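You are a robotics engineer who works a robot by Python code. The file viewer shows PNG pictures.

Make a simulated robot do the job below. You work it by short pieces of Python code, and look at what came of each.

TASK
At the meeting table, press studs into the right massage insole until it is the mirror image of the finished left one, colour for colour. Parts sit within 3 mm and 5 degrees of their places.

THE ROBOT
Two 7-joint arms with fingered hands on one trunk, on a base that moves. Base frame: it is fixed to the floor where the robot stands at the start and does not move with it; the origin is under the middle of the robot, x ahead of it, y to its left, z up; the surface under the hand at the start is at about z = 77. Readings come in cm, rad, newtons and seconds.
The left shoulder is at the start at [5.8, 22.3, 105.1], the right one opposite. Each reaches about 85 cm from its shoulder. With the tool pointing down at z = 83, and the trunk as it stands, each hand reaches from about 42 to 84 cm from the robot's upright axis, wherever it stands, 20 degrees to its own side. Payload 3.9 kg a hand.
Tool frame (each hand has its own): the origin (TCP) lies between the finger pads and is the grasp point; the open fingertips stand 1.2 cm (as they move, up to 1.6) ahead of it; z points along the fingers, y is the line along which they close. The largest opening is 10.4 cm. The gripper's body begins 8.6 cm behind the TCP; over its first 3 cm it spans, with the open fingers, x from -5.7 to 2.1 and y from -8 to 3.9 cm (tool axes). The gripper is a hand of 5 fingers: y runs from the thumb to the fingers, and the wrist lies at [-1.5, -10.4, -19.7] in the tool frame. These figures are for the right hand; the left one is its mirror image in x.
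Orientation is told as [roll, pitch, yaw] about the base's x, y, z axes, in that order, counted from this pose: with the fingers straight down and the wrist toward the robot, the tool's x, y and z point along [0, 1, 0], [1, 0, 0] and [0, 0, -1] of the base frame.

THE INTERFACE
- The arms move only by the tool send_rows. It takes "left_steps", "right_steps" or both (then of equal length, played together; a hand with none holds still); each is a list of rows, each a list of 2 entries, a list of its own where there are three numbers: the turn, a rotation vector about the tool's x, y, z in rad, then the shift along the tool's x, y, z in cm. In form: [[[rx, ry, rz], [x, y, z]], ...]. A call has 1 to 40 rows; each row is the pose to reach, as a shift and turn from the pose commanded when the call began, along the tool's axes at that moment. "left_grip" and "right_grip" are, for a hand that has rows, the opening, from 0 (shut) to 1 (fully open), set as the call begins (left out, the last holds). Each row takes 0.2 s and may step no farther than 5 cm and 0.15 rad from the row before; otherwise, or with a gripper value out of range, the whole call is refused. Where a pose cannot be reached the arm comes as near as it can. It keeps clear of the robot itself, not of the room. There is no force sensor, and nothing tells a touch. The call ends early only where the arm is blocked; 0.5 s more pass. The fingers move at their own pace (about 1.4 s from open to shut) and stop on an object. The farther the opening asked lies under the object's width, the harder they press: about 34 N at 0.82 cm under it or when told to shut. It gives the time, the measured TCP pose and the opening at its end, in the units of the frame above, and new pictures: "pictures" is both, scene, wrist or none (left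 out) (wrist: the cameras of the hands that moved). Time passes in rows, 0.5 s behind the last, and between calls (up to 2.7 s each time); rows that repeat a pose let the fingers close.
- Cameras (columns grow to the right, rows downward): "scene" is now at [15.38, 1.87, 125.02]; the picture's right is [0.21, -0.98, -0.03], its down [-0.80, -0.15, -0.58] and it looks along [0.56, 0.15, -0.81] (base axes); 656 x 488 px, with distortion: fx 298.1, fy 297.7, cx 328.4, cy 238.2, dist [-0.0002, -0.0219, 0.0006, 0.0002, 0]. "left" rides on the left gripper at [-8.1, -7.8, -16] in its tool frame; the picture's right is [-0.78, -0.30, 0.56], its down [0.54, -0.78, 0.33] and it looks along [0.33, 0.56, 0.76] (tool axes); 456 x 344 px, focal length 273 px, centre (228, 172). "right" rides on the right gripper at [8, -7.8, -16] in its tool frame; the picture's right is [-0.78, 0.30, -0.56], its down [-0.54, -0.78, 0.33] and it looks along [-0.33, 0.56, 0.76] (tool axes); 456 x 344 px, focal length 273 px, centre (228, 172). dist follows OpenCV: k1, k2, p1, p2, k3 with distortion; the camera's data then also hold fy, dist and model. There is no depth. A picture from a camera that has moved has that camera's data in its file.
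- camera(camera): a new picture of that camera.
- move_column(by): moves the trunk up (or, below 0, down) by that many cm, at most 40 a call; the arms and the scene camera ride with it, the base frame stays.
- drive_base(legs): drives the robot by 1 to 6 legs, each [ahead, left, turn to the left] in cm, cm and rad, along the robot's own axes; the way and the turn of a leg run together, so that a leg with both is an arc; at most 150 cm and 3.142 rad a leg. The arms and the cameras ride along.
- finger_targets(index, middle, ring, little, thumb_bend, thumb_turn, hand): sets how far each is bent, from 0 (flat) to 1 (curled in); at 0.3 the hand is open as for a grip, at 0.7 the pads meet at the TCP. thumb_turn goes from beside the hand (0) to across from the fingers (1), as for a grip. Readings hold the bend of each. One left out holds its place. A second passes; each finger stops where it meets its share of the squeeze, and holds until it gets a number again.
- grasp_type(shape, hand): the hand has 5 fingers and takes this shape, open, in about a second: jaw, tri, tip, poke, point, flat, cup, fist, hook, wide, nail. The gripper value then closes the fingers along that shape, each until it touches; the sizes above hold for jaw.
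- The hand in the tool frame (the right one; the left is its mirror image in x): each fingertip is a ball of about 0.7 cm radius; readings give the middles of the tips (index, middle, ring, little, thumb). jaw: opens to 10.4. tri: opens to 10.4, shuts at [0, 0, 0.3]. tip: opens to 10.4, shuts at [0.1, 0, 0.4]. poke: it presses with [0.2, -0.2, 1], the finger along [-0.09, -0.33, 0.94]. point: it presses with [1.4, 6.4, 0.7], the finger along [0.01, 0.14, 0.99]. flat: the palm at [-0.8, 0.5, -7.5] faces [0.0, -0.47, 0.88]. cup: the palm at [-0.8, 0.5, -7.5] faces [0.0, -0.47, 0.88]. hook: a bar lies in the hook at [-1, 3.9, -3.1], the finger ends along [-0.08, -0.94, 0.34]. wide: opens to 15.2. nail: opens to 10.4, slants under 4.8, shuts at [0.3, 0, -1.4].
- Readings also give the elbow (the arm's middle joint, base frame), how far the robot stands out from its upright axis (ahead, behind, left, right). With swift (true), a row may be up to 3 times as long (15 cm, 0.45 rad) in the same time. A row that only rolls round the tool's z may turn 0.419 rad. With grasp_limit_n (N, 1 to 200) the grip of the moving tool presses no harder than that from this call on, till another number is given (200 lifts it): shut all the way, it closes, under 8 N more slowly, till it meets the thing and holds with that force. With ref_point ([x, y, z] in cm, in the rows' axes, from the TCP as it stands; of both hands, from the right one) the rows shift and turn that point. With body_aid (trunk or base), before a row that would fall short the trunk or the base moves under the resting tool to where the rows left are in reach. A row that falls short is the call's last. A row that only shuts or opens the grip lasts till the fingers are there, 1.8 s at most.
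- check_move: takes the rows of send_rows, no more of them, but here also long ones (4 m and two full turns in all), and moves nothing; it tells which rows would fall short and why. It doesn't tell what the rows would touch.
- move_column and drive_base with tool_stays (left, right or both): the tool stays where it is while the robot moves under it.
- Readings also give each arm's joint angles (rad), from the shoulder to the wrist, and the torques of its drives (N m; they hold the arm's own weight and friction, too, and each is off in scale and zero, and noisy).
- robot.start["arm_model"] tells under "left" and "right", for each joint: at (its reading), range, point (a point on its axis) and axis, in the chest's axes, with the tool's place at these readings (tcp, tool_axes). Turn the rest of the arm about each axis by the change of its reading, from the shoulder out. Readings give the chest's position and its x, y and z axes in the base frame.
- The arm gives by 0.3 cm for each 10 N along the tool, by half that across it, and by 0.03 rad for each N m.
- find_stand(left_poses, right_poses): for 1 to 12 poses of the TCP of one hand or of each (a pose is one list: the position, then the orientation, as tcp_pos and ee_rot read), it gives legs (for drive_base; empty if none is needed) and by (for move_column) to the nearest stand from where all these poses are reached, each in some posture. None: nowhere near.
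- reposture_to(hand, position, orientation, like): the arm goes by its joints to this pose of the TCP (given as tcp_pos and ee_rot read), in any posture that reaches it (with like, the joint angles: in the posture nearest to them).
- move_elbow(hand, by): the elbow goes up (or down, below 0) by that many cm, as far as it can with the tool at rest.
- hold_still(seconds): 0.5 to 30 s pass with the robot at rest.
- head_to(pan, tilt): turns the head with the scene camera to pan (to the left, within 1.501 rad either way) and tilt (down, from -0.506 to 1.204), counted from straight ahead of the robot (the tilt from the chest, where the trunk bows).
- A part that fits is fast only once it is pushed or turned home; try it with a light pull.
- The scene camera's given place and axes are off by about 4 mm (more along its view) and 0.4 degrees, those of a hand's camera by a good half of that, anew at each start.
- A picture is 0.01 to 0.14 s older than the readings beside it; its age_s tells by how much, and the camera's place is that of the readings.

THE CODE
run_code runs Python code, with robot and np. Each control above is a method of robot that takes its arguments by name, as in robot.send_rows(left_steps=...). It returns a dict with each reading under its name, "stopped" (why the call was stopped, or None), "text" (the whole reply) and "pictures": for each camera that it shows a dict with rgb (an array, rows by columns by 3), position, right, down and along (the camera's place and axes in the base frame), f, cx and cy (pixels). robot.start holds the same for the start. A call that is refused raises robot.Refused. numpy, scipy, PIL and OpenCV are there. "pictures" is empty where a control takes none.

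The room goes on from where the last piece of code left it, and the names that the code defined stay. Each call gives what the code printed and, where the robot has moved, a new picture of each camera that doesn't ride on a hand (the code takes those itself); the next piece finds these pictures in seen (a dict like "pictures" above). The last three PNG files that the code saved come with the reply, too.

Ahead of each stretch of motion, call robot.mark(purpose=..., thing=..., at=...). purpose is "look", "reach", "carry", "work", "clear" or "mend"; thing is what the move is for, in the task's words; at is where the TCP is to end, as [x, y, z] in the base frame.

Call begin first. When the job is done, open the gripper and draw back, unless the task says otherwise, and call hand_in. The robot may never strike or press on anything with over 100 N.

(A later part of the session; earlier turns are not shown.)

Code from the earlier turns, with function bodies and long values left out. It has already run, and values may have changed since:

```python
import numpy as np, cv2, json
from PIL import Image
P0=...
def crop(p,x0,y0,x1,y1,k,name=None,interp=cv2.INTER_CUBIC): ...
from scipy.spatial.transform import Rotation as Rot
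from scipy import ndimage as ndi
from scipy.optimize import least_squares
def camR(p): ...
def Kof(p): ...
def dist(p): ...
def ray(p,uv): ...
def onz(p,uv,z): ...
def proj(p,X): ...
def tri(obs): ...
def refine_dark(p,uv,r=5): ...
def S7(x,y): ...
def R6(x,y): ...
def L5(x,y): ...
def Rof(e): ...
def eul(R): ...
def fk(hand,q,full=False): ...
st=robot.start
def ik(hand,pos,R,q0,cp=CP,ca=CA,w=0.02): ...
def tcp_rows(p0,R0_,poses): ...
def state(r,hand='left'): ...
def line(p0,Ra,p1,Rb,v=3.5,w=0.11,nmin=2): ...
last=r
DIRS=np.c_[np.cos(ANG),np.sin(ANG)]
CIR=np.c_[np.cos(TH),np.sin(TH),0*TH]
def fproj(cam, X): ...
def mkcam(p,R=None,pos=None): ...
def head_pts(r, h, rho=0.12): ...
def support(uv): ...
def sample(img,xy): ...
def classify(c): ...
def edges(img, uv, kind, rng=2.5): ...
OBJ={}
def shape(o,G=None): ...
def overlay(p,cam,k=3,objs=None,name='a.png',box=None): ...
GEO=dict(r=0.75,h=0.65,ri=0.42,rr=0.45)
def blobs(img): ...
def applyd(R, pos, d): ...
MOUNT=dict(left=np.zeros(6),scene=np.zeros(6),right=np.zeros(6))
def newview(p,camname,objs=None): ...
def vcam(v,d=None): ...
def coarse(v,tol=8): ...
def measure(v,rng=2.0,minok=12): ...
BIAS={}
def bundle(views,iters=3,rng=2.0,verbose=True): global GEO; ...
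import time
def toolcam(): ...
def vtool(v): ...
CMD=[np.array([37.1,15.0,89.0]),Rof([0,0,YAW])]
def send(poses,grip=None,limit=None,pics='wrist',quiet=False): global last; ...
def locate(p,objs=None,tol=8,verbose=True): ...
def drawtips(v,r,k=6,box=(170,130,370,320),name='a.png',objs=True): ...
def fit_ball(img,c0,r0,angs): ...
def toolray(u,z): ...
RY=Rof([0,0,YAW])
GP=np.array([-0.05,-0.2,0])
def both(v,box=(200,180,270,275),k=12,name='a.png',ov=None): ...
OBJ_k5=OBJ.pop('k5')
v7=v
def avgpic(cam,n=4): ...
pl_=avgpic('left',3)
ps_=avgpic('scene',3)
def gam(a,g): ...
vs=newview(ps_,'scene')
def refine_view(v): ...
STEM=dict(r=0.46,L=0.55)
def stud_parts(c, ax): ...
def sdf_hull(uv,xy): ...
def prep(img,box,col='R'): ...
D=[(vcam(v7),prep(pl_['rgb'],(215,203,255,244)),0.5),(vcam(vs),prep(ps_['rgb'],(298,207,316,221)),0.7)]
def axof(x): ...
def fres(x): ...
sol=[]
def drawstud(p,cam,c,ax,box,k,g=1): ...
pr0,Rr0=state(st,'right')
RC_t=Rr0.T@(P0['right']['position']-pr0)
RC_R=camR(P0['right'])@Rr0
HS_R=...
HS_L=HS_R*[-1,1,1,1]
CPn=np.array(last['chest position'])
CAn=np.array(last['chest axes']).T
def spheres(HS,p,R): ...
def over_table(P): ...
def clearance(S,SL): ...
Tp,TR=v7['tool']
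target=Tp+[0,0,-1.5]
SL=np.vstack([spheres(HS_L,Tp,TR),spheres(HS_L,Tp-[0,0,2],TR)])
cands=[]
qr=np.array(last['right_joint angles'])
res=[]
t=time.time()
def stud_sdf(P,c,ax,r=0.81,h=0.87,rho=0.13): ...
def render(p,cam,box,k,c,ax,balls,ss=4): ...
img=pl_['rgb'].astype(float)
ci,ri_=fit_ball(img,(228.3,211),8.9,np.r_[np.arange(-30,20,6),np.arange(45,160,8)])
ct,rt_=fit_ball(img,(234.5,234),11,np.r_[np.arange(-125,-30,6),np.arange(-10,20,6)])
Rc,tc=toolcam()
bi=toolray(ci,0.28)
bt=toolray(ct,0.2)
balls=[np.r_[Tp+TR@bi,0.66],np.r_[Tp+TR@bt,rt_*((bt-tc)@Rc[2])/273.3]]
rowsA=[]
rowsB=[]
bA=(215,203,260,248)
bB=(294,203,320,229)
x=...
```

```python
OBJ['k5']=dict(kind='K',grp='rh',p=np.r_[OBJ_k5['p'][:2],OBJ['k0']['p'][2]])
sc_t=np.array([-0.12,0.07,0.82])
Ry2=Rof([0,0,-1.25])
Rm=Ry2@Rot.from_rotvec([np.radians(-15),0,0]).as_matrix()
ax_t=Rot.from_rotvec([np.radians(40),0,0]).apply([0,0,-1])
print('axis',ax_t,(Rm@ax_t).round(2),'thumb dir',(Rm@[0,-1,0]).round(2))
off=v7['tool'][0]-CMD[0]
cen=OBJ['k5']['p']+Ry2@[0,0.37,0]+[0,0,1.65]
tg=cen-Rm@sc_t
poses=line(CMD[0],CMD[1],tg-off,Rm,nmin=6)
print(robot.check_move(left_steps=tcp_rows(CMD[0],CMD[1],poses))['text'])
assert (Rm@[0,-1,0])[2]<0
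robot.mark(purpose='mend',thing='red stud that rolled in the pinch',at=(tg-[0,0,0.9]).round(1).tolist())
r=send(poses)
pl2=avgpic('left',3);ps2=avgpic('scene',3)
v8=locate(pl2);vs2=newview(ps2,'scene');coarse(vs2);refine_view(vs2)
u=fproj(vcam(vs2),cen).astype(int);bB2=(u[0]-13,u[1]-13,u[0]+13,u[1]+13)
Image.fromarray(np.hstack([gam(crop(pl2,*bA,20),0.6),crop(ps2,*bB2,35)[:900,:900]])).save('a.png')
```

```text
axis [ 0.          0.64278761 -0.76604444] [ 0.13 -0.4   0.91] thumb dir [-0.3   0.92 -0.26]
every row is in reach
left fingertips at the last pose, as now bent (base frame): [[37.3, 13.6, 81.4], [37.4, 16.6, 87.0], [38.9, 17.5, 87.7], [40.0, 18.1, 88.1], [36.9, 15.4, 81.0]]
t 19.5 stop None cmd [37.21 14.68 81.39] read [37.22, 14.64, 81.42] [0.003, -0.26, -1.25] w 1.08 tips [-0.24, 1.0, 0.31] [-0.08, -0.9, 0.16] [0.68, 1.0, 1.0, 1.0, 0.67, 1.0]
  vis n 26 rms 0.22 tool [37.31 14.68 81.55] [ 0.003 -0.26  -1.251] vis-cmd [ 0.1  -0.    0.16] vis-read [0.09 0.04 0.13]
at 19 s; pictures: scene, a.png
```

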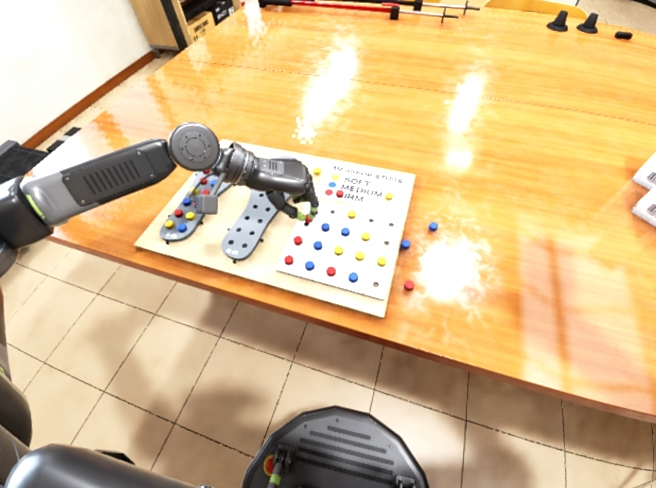

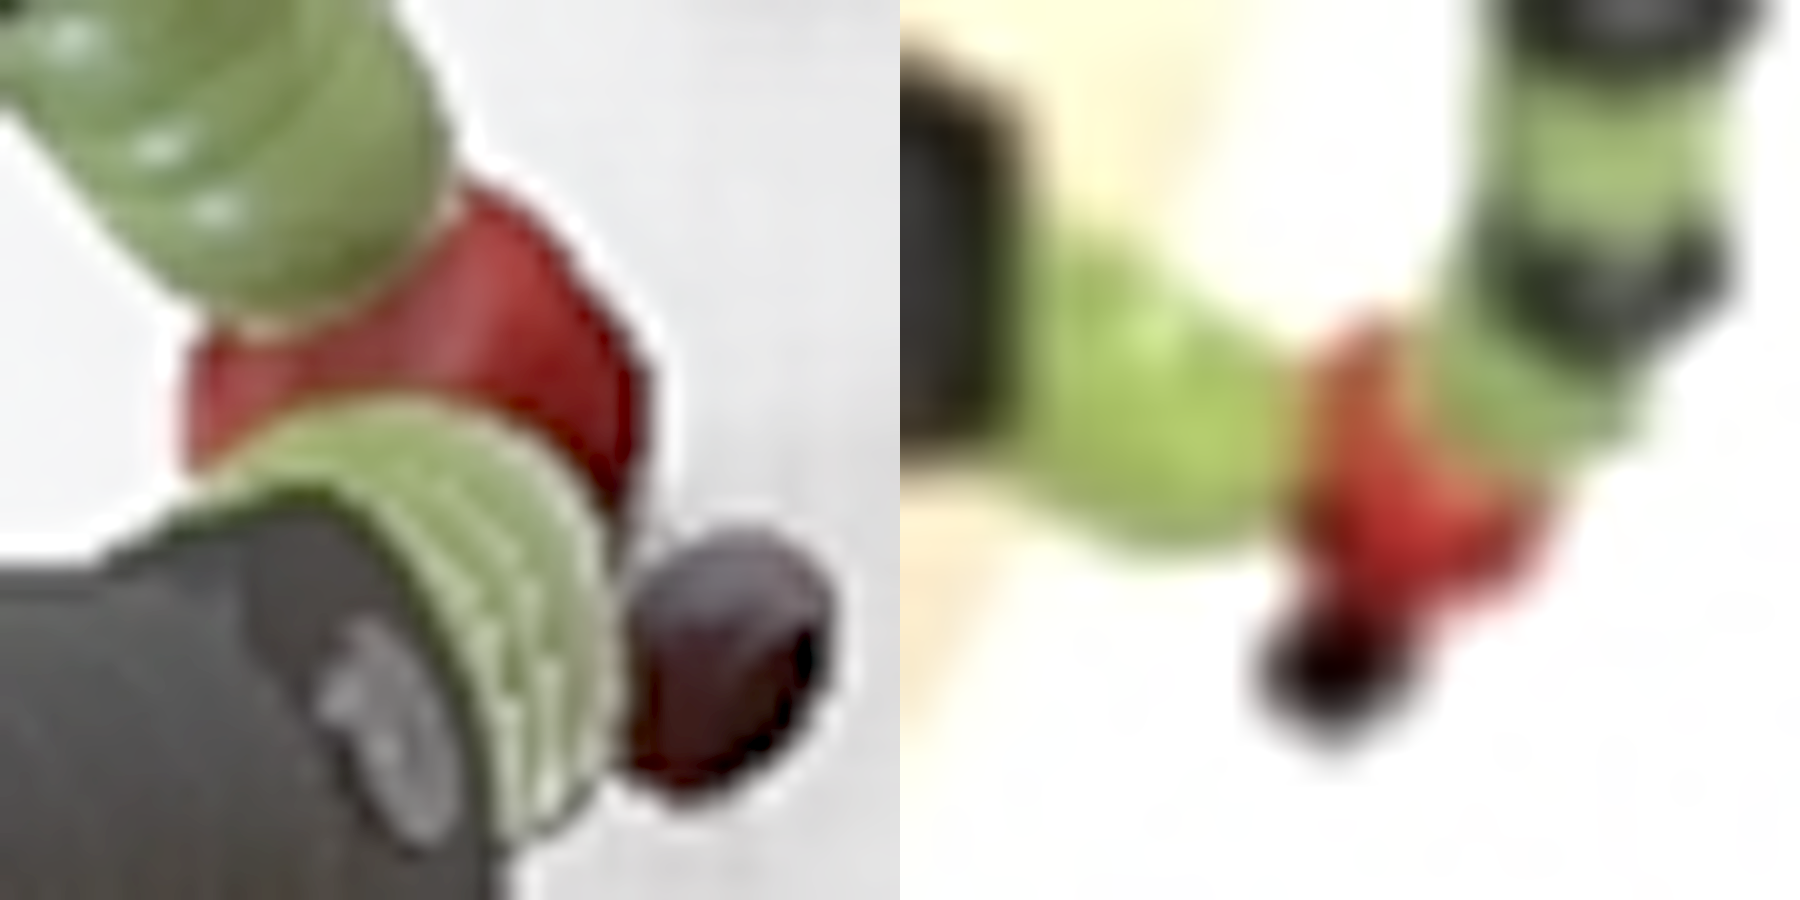

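```python
DD=[(vcam(v7),prep(pl_['rgb'],(215,203,255,244)),0.5,v7['tool']),(vcam(vs),prep(ps_['rgb'],(298,207,316,221)),0.7,v7['tool']),
    (vcam(v8),prep(pl2['rgb'],(215,203,255,244)),0.5,v8['tool']),(vcam(vs2),prep(ps2['rgb'],(u[0]-7,u[1]-8,u[0]+9,u[1]+6)),0.7,v8['tool'])]
def axt(x): return Rot.from_rotvec([x[3],x[4],0]).apply([0,0,-1])
def fres2(x):
    o=[]
    for cam,(xy,m,w),s,(Tp_,TR_) in DD:
        hp,sp=stud_parts(Tp_+TR_@x[:3],TR_@axt(x))
        d=np.minimum(sdf_hull(fproj(cam,hp),xy),sdf_hull(fproj(cam,sp),xy))
        o.append((1/(1+np.exp(np.clip(d/s*2,-30,30)))-m)[w])
    return np.concatenate(o)
A=[crop(pl2,*bA,8)];B=[cv2.resize(crop(ps2,*bB2,14),(360,360))]
Tp,TR=v8['tool'];balls=[np.r_[Tp+TR@bi,0.66],np.r_[Tp+TR@bt,0.75]]
for th in (25,35,47,60):
    s=least_squares(lambda z:fres2(np.r_[z[:3],np.radians(th),z[3]]),[0,0,0.8,0]);x=np.r_[s.x[:3],np.radians(th),s.x[3]]
    c=Tp+TR@x[:3];a_=TR@axt(x);print(th,round(s.cost,2),x[:3].round(2),np.degrees(x[4]).round(),'stem end - hole',(Ry2.T@(c-0.98*a_-OBJ['k5']['p'])).round(2))
    A.append(render(pl2,vcam(v8),bA,8,c,a_,balls));B.append(cv2.resize(render(ps2,vcam(vs2),bB2,14,c,a_,balls),(360,360)))
Image.fromarray(gam(np.vstack([np.hstack(A),np.hstack(B)]),0.8)).save('a.png')
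```

```text
25 35.94 [0.01 0.19 1.07] 1.0 stem end - hole [ 0.29  0.41 -0.47]
35 34.95 [0.01 0.2  1.07] 2.0 stem end - hole [ 0.31  0.25 -0.51]
47 35.14 [-0.01  0.2   1.04] 5.0 stem end - hole [ 0.33  0.05 -0.63]
60 38.86 [-0.07  0.19  0.96] 13.0 stem end - hole [ 0.37 -0.14 -0.87]
at 19 s; pictures: a.png
```

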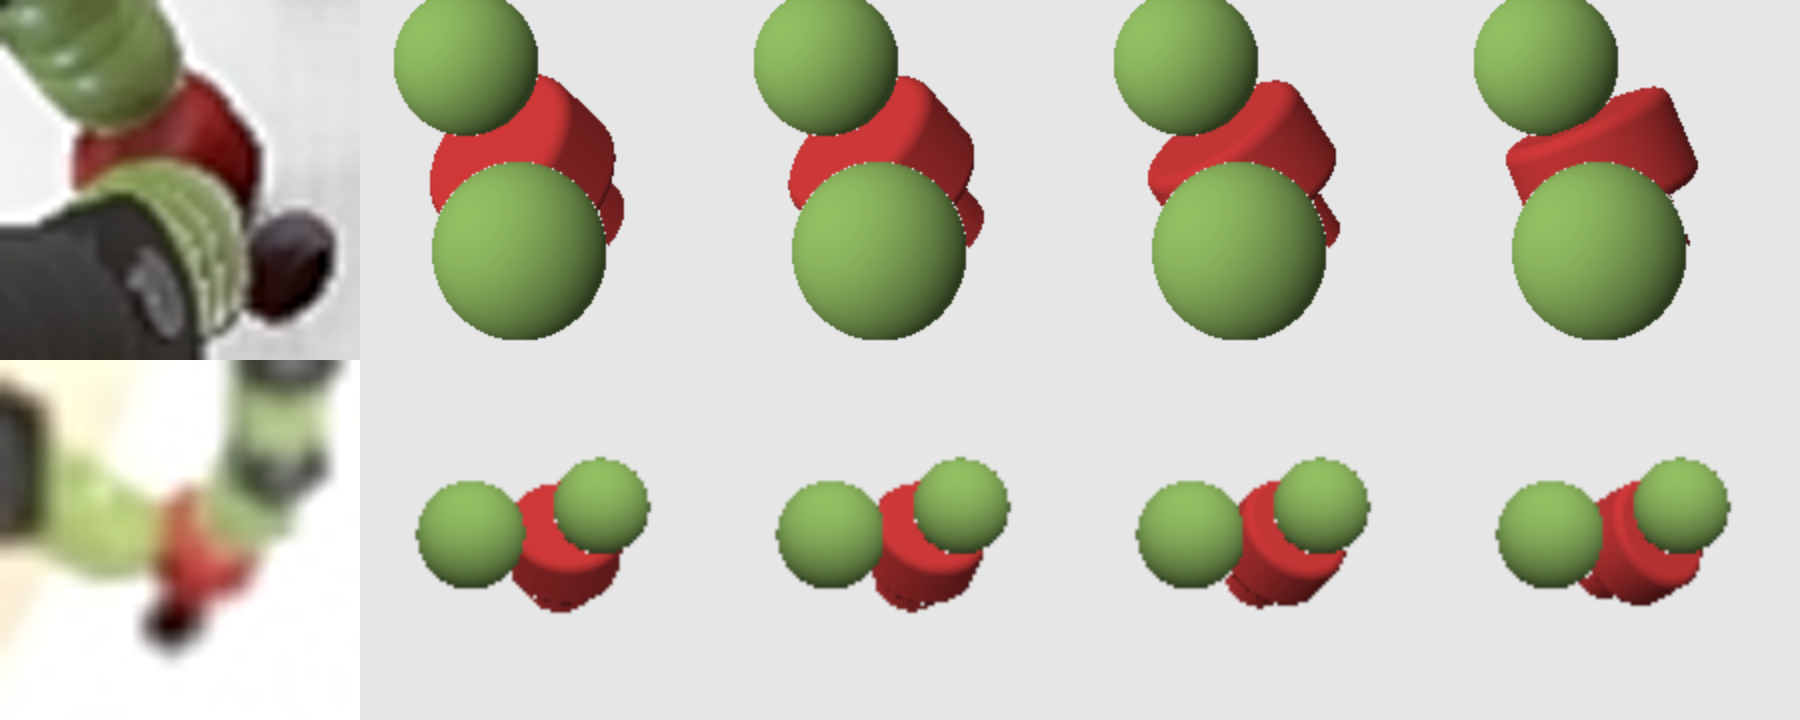

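```python
d=Ry2@np.array([-0.32,-0.18,0])
p0=CMD[0].copy()
r=send([(p0+d*0.7,Rm),(p0+d+[0,0,-0.15],Rm),(p0+d+[0,0,-0.45],Rm),(p0+d+[0,0,-0.72],Rm)])
pl3=avgpic('left',2);ps3=avgpic('scene',2)
v9=locate(pl3,objs={n:o for n,o in OBJ.items() if n!='k5'});print(r['left_joint torques'])
vs3=newview(ps3,'scene');coarse(vs3);refine_view(vs3)
up=dict(kind='R',grp='rs',p=OBJ_k5['p'])
a=overlay(pl3,vcam(v9),20,objs={'a':up,'b':OBJ['k5']},name=None,box=bA);b=overlay(ps3,vcam(vs3),12,objs={'a':up,'b':OBJ['k5']},name=None,box=bB2)
Image.fromarray(np.hstack([gam(a,0.6),cv2.resize(b,(900,900))])).save('a.png')
```

```text
t 20.4 stop None cmd [36.85 14.75 80.67] read [36.88, 14.85, 80.86] [0.004, -0.261, -1.25] w 0.94 tips [-0.32, 0.93, 0.45] [-0.2, -0.85, 0.15] [0.68, 1.0, 1.0, 1.0, 0.67, 1.0]
  vis n 24 rms 0.20 tool [36.95 14.81 81.01] [ 0.004 -0.261 -1.25 ] vis-cmd [0.1  0.06 0.34] vis-read [ 0.07 -0.04  0.15]
[9.81, 1.71, 6.43, 0.98, 0.34, 0.41, -0.11]
at 20 s; pictures: scene, a.png
```

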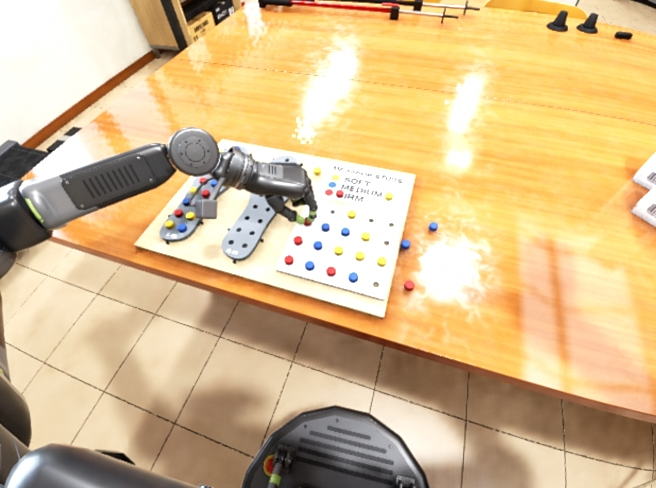

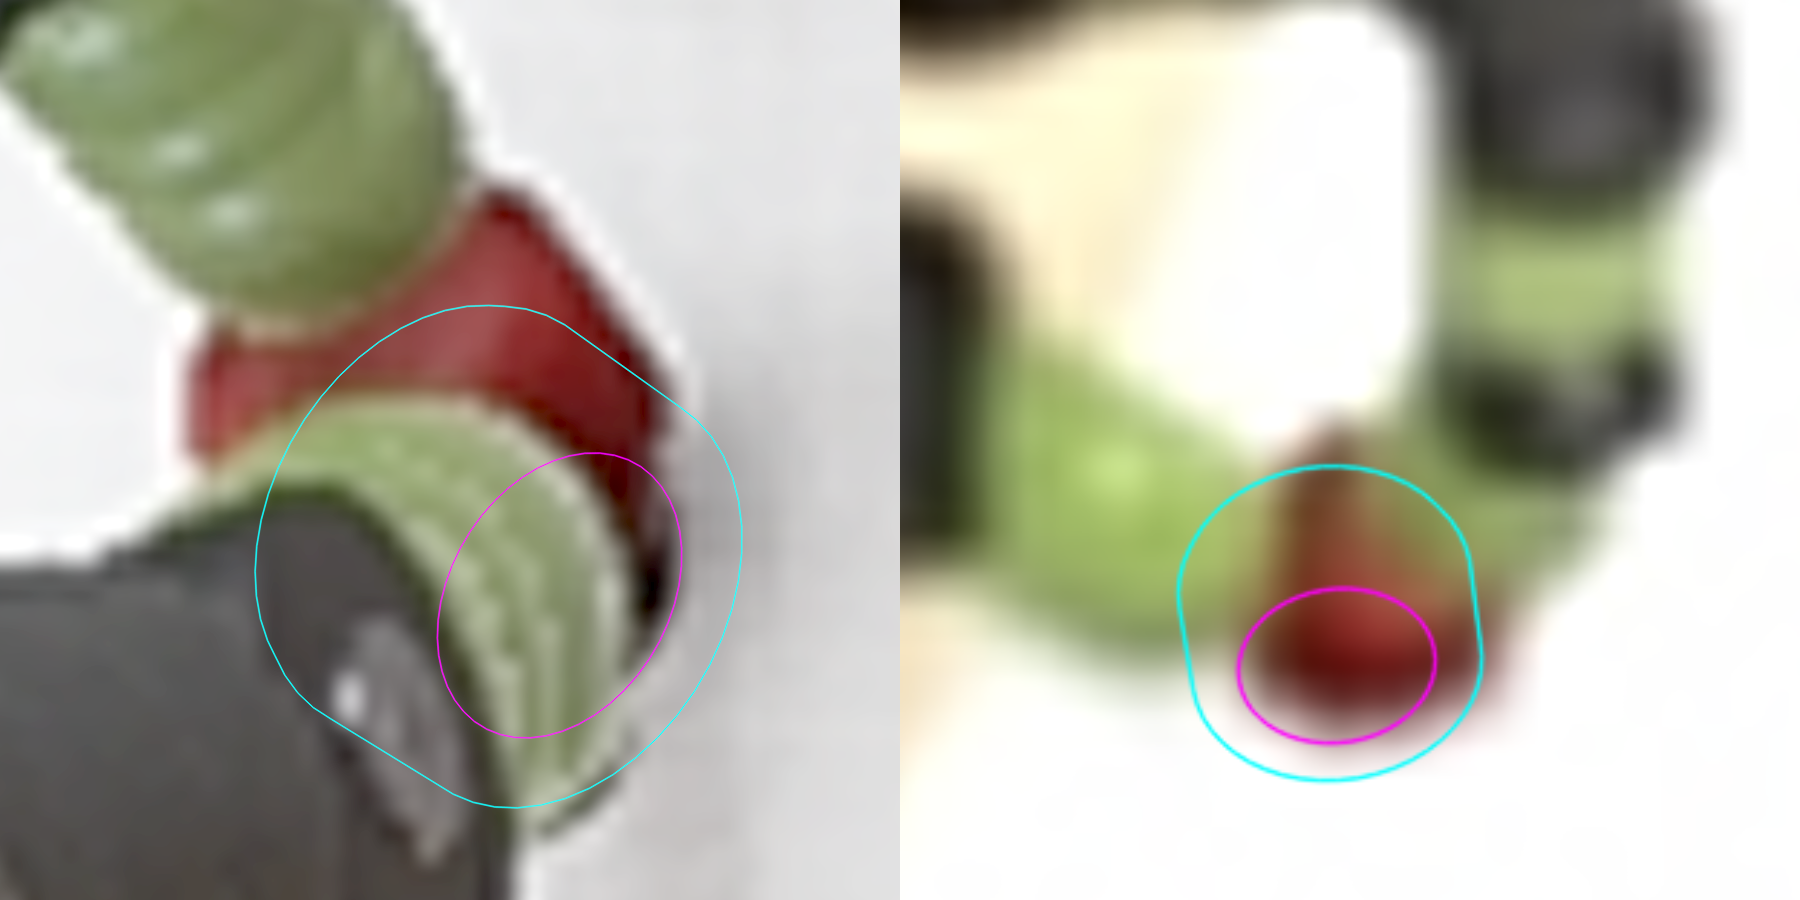

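```python
def fitstud(DDl,ths,box2,pl,v,ps,vs_,hole,Ryaw,x0=(0,0.1,1.0)):
    global DD
    DD=DDl;A=[crop(pl,*bA,8)];B=[cv2.resize(crop(ps,*box2,14),(360,360))]
    Tp,TR=v['tool'];balls=[np.r_[Tp+TR@bi,0.66],np.r_[Tp+TR@bt,0.75]]
    for th in ths:
        s=least_squares(lambda z:fres2(np.r_[z[:3],np.radians(th),z[3]]),[*x0,0]);x=np.r_[s.x[:3],np.radians(th),s.x[3]]
        c=Tp+TR@x[:3];a_=TR@axt(x);hp,sp=stud_parts(c,a_)
        print(th,round(s.cost,2),x[:3].round(2),np.degrees(x[4]).round(),'centre',(Ryaw.T@(c-hole)).round(2),'stem end',(Ryaw.T@(c-(GEO['h']/2+STEM['L'])*a_-hole)).round(2),'low head %.2f stem %.2f'%(hp[:,2].min()-hole[2],sp[:,2].min()-hole[2]))
        A.append(render(pl,vcam(v),bA,8,c,a_,balls));B.append(cv2.resize(render(ps,vcam(vs_),box2,14,c,a_,balls),(360,360)))
    Image.fromarray(gam(np.vstack([np.hstack(A),np.hstack(B)]),0.8)).save('a.png')
STEM=dict(r=0.42,L=0.5)
bi=np.array([-0.15,1.03,0.3]);bt=np.array([-0.13,-0.85,0.2])
fitstud([(vcam(v9),prep(pl3['rgb'],(215,203,255,244)),0.5,v9['tool']),(vcam(vs3),prep(ps3['rgb'],(u[0]-7,u[1]-5,u[0]+9,u[1]+11)),0.7,v9['tool'])],(35,47,58,70),bB2,pl3,v9,ps3,vs3,OBJ['k5']['p'],Ry2)
Image.fromarray(np.hstack([gam(crop(pl3,*bA,20),0.5),crop(ps3,*bB2,35)[:900,:900]])).save('b.png')
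```

```text
35 9.51 [-0.06  0.12  0.99] 6.0 centre [-0.09  0.25 -0.95] stem end [ 0.   -0.08 -0.06] low head 0.26 stem -0.09
47 9.56 [0.07 0.27 1.29] 10.0 centre [ 0.04  0.47 -0.7 ] stem end [ 0.19 -0.03  0.09] low head -0.10 stem -0.32
58 11.01 [-0.01  0.24  1.15] 13.0 centre [-0.04  0.41 -0.83] stem end [ 0.14 -0.24 -0.16] low head -0.05 stem -0.14
70 12.63 [-0.13  0.07  0.86] -5.0 centre [-0.16  0.17 -1.07] stem end [-0.23 -0.61 -0.53] low head 0.15 stem 0.18
at 20 s; pictures: a.png, b.png
```

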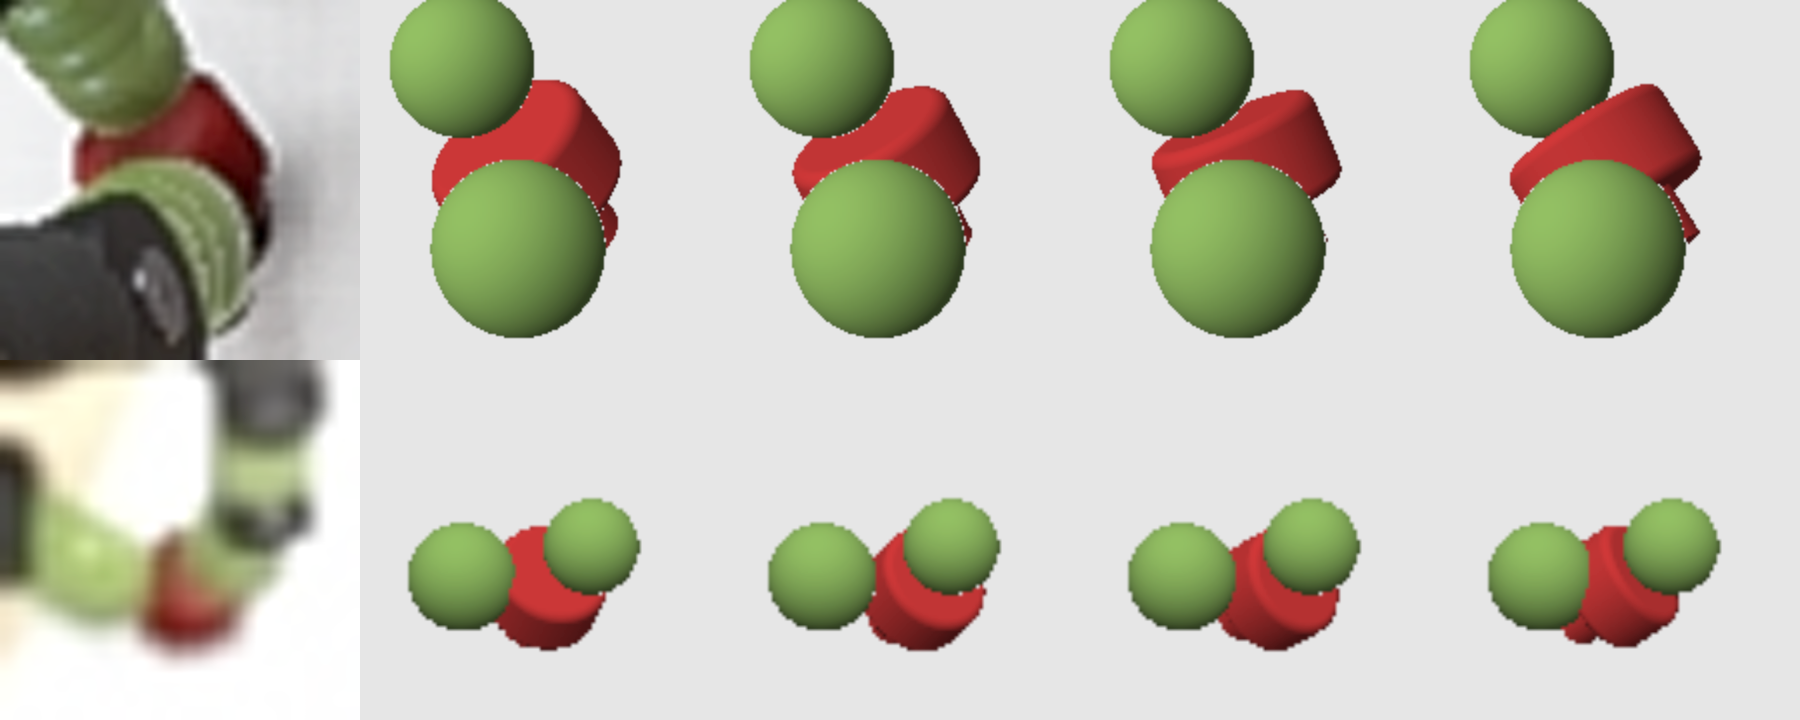

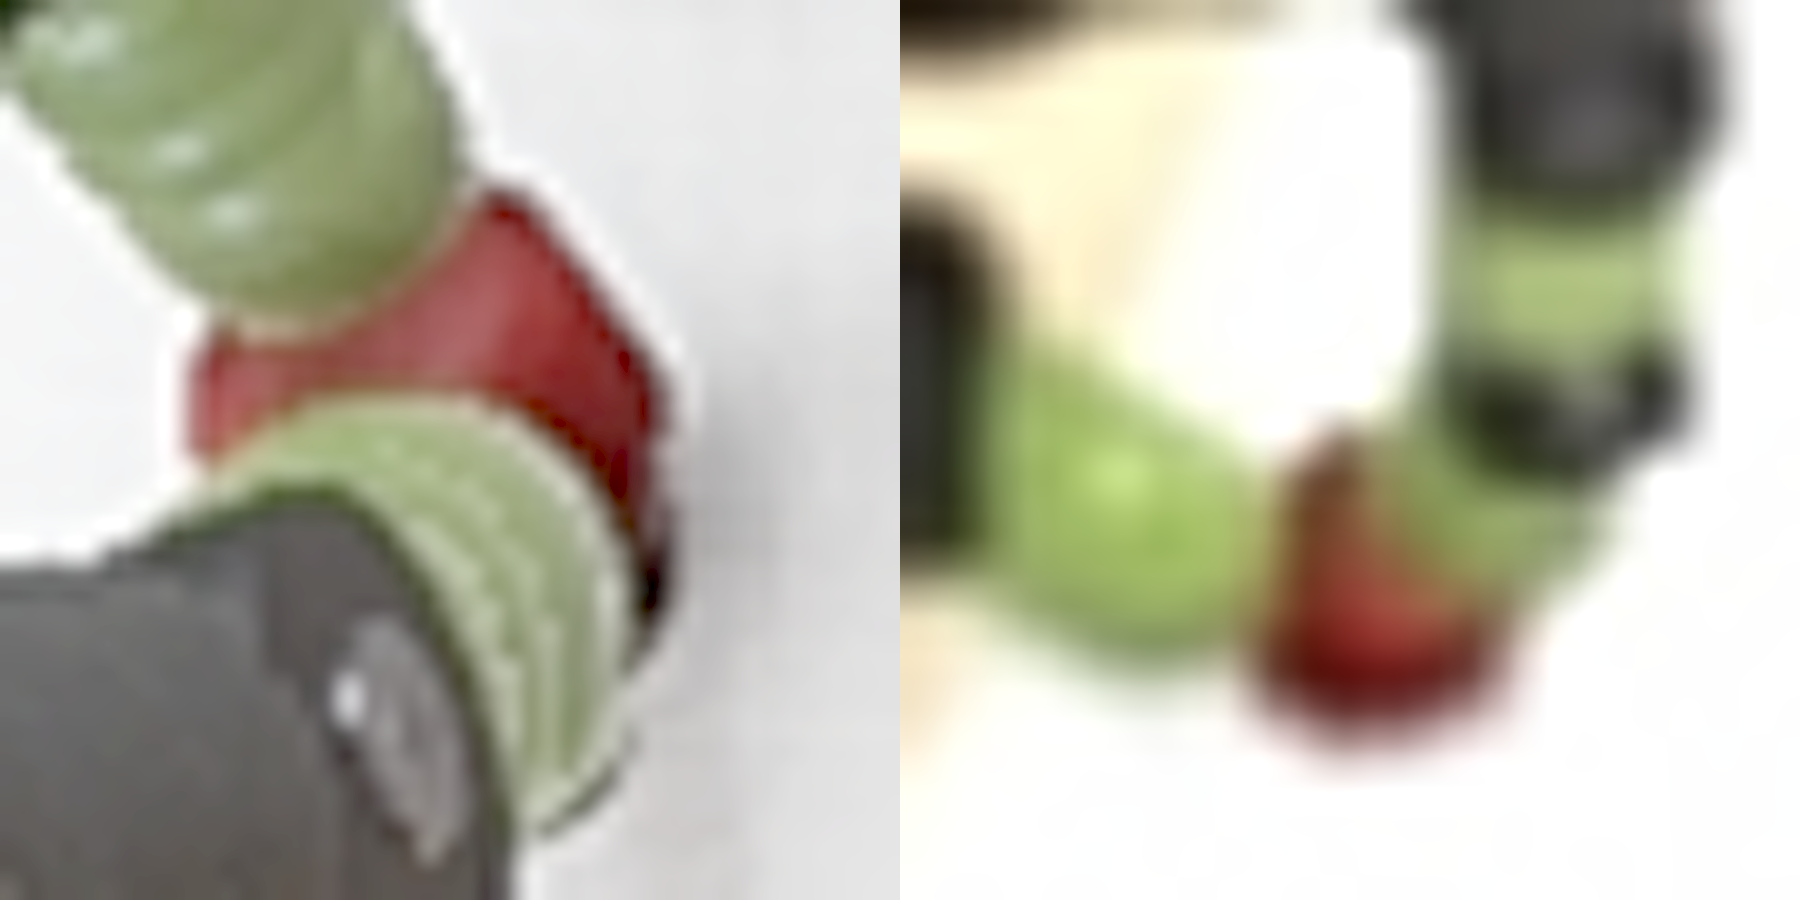

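```python
r=send([(CMD[0]+[0,0,0.08],Rm)],grip=0.27)
pa=r['pictures']['left']
off=np.array([0.05,-0.02,0.16])
tg=np.r_[OBJ['k5']['p'][:2],82.6]-RY@GP
pm=CMD[0]+[0,0,0.9]
r=send([(CMD[0]+[0,0,0.4],Rm)]+line(pm,Rm,tg-off,RY,nmin=5))
OBJ['k5h']=OBJ['k5'];OBJ['k5']=OBJ_k5
hole5=OBJ.pop('k5h')
v=locate(r['pictures']['left'],objs={n:o for n,o in OBJ.items() if n!='k5'});v10=v
both(v,ov={'k5':OBJ['k5']})
crop(pa,*bA,20,'b.png');
```

```text
t 22.0 stop None cmd [36.85 14.75 80.75] read [36.84, 14.8, 80.85] [-0.001, -0.256, -1.25] w 2.83 tips [-0.05, 2.15, 0.45] [0.03, -2.1, 0.3] [0.59, 0.93, 0.96, 0.98, 0.59, 1.0]
t 23.9 stop None cmd [37.14 14.6  82.44] read [37.08, 14.42, 82.56] [-0.001, 0.002, -0.898] w 2.81 tips [-0.05, 2.15, 0.45] [-0.01, -2.29, 0.32] [0.59, 0.93, 0.95, 0.96, 0.6, 1.0]
  vis n 29 rms 0.15 tool [37.11 14.52 82.59] [ 0.001 -0.    -0.899] vis-cmd [-0.03 -0.09  0.15] vis-read [0.03 0.1  0.03]
at 24 s; pictures: scene, a.png, b.png
```

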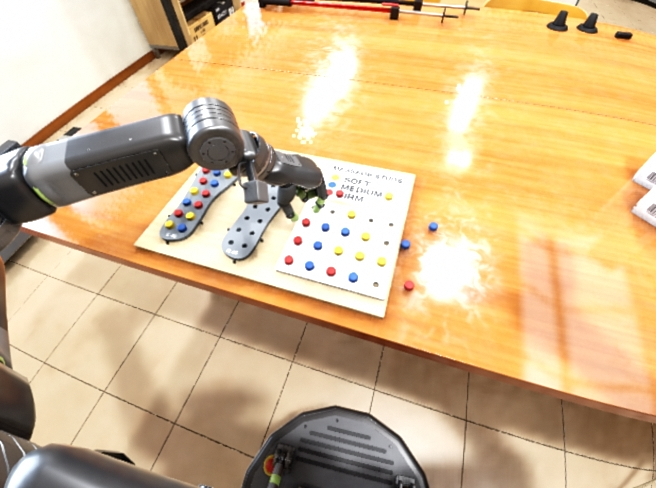

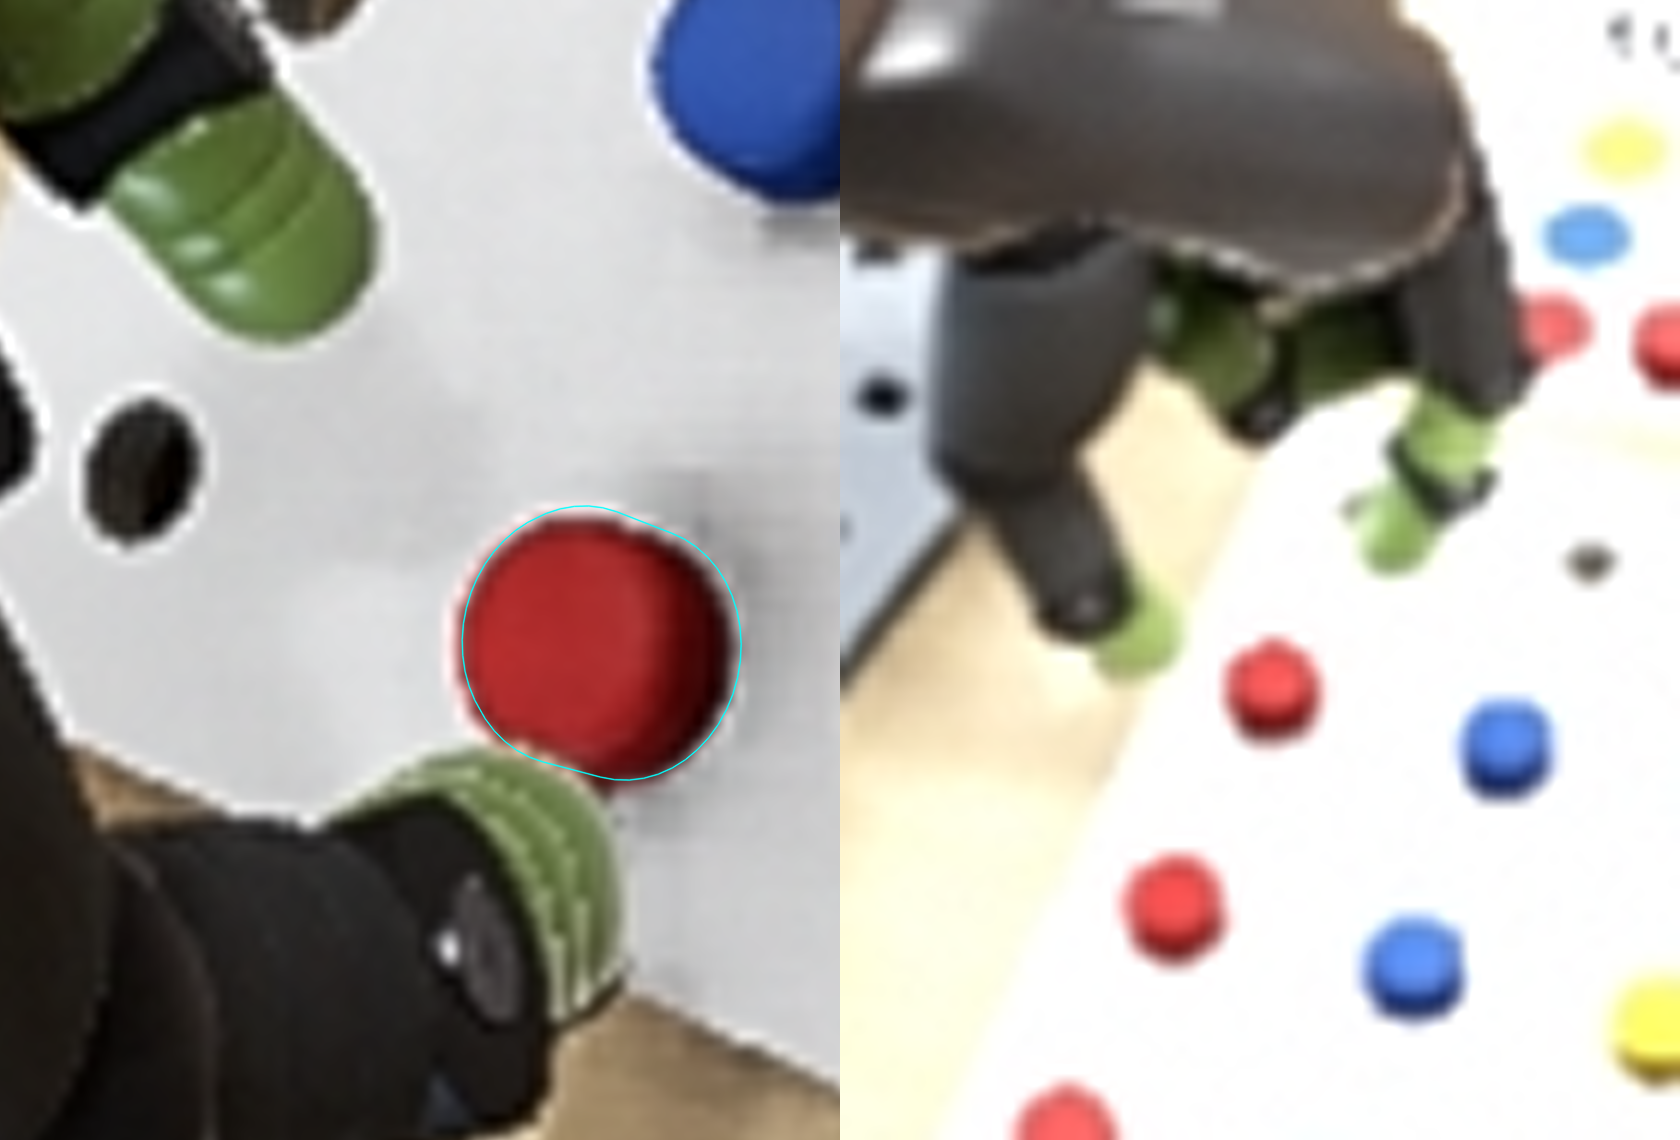

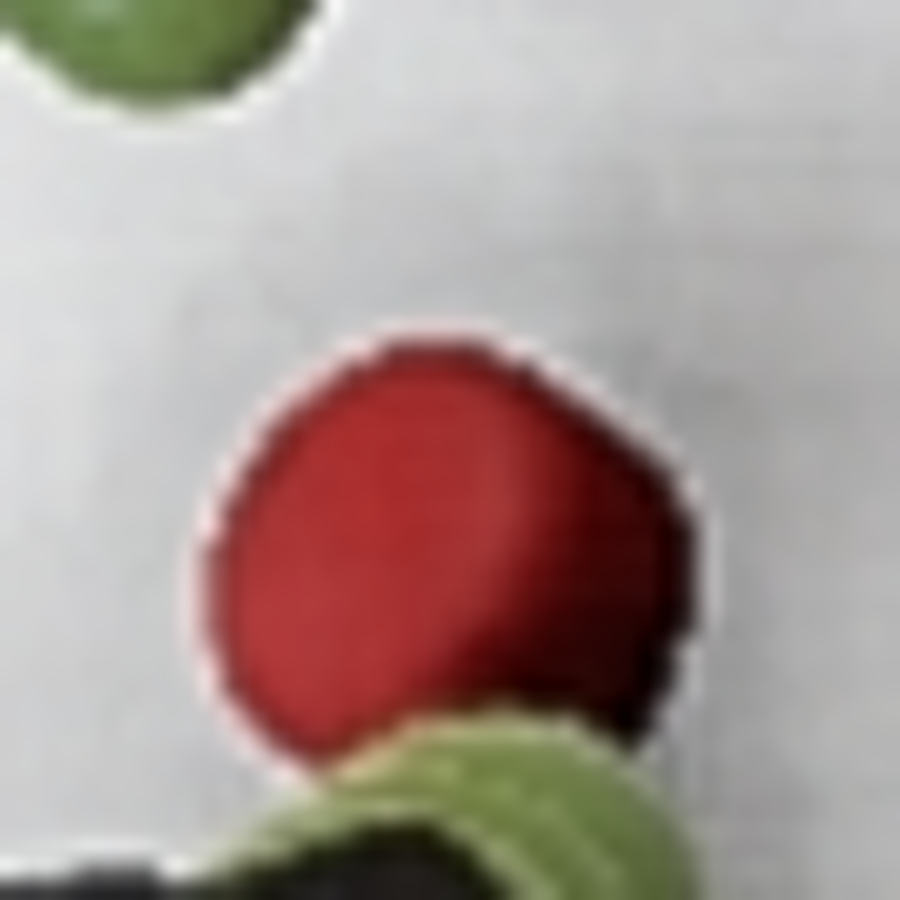

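```python
robot.mark(purpose='reach',thing='red stud in the rack',at=[37.1,14.7,79.0])
r=robot.grasp_type(shape='nail',hand='left');print(r['left_fingertips'],r['left_bend'],r['left_gripper_width']);last=r
pn0=robot.camera(camera='left')['pictures']['left']
r=send([(CMD[0].copy(),RY)],grip=0.26)
pn=avgpic('left',2);psn=avgpic('scene',2)
v=locate(pn,objs={n:o for n,o in OBJ.items() if n!='k5'});v11=v
print(r['left_fingertips'])
both(v,box=(170,165,260,270),k=10)
crop(pn0,150,120,330,344,5,'b.png');
```

```text
[[-0.01, 5.84, 0.23], [0.8, -0.43, -4.66], [2.47, -0.69, -5.5], [3.69, -0.8, -6.27], [0.03, -5.78, 0.26]] [0.32, 0.93, 0.95, 0.96, 0.35, 0.98] 9.02
t 26.8 stop None cmd [37.14 14.6  82.44] read [37.07, 14.47, 82.57] [0.001, 0.001, -0.9] w 2.63 tips [-0.3, 1.78, -1.47] [-0.24, -2.09, -1.64] [0.72, 0.93, 0.95, 0.97, 0.5, 1.0]
  vis n 27 rms 0.14 tool [37.1  14.56 82.6 ] [ 0.001 -0.    -0.9  ] vis-cmd [-0.04 -0.04  0.16] vis-read [0.03 0.09 0.03]
[[-0.3, 1.78, -1.47], [0.8, -0.43, -4.74], [2.56, -0.67, -5.6], [3.65, -0.84, -6.36], [-0.24, -2.09, -1.64]]
at 27 s; pictures: scene, a.png, b.png
```

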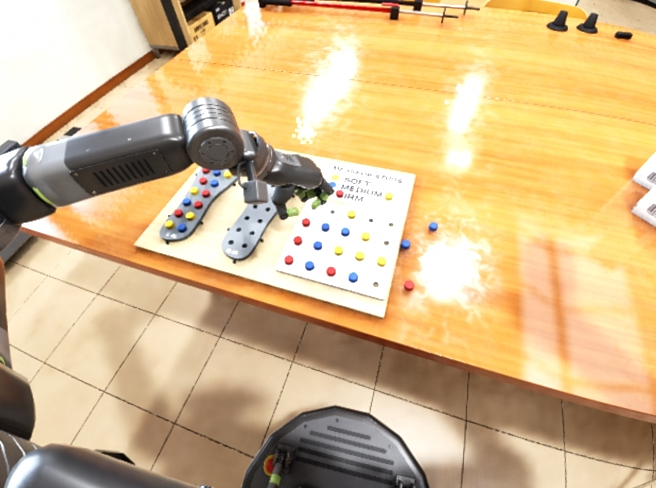

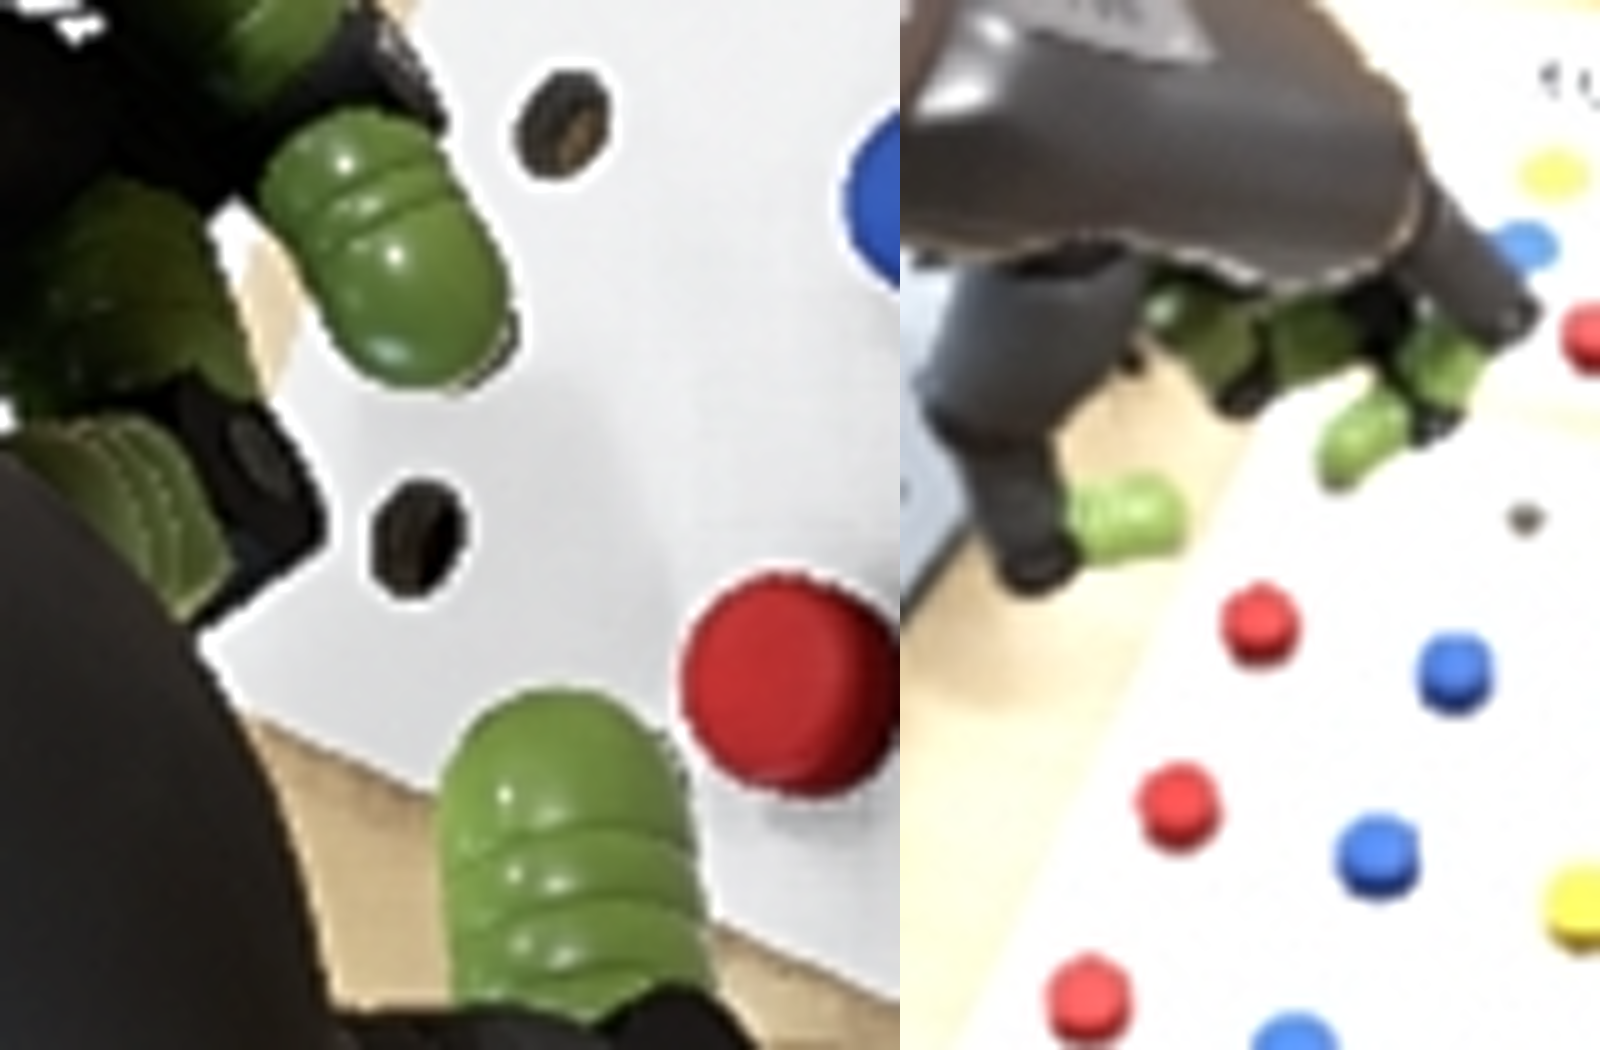

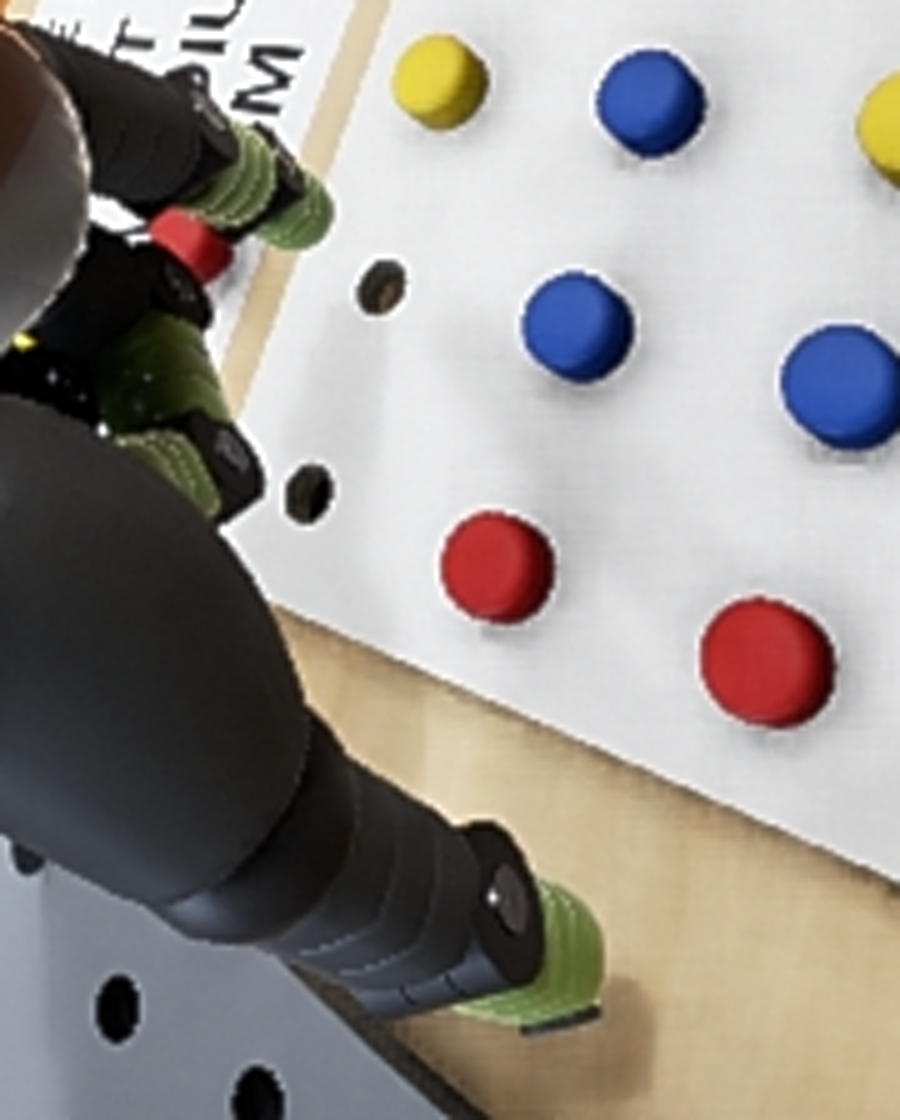

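```python
a=gam(crop(pn,192,170,228,210,24),0.7);b=gam(crop(pn,208,228,246,268,24),0.7)
Image.fromarray(np.hstack([a,b])).save('a.png')
Rc,tc=toolcam()
def rayx(u,x):
    d=np.array([(u[0]-228)/273.3,(u[1]-172)/273.3,1])@Rc; return tc+d*(x-tc[0])/d[0]
img=pn['rgb'].astype(float)
ci,ri_=fit_ball(img,(211.5,194.5),9.3,np.r_[np.arange(-25,10,6),np.arange(80,170,8)]);ct,rt_=fit_ball(img,(226,245.5),12,np.r_[np.arange(-190,-50,6)])
for c,r_,z in ((ci,ri_,-1.47),(ct,rt_,-1.64)):
    X=toolray(c,z);print(c,r_,X.round(2),r_*((X-tc)@Rc[2])/273.3)
B10=lambda x,y:((x+.5)/10-.5+170,(y+.5)/10-.5+165)
print('index base',rayx(B10(345,170),-0.3).round(2),rayx(ci,-0.3).round(2),'thumb base',rayx(B10(583,1000),-0.24).round(2),rayx(ct,-0.24).round(2))
for x in (-0.7,-0.3,0.1): print(x,[rayx(B10(*u_),x).round(2) for u_ in ((518,335),(500,365),(470,388),(690,770))])
```

```text
[211.00834799 194.01718807] 9.558409050156161 [-0.27  1.85 -1.47] 0.6688109478932661
[225.42867747 245.17281341] 11.868748406463638 [-0.23 -2.03 -1.64] 0.7318722460251116
index base [-0.3   2.75 -1.92] [-0.3   1.81 -1.52] thumb base [-0.24 -3.3  -2.06] [-0.24 -2.03 -1.65]
-0.7 [array([-0.7 ,  1.39, -1.01]), array([-0.7 ,  1.02, -1.4 ]), array([-0.7 ,  0.69, -1.91]), array([-0.7 , -1.87, -0.71])]
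-0.3 [array([-0.3 ,  1.88, -0.23]), array([-0.3 ,  1.49, -0.65]), array([-0.3 ,  1.14, -1.18]), array([-0.3 , -1.56,  0.08])]
0.1 [array([0.1 , 2.36, 0.54]), array([0.1 , 1.95, 0.11]), array([ 0.1 ,  1.59, -0.45]), array([ 0.1 , -1.24,  0.87])]
at 27 s; pictures: a.png
```

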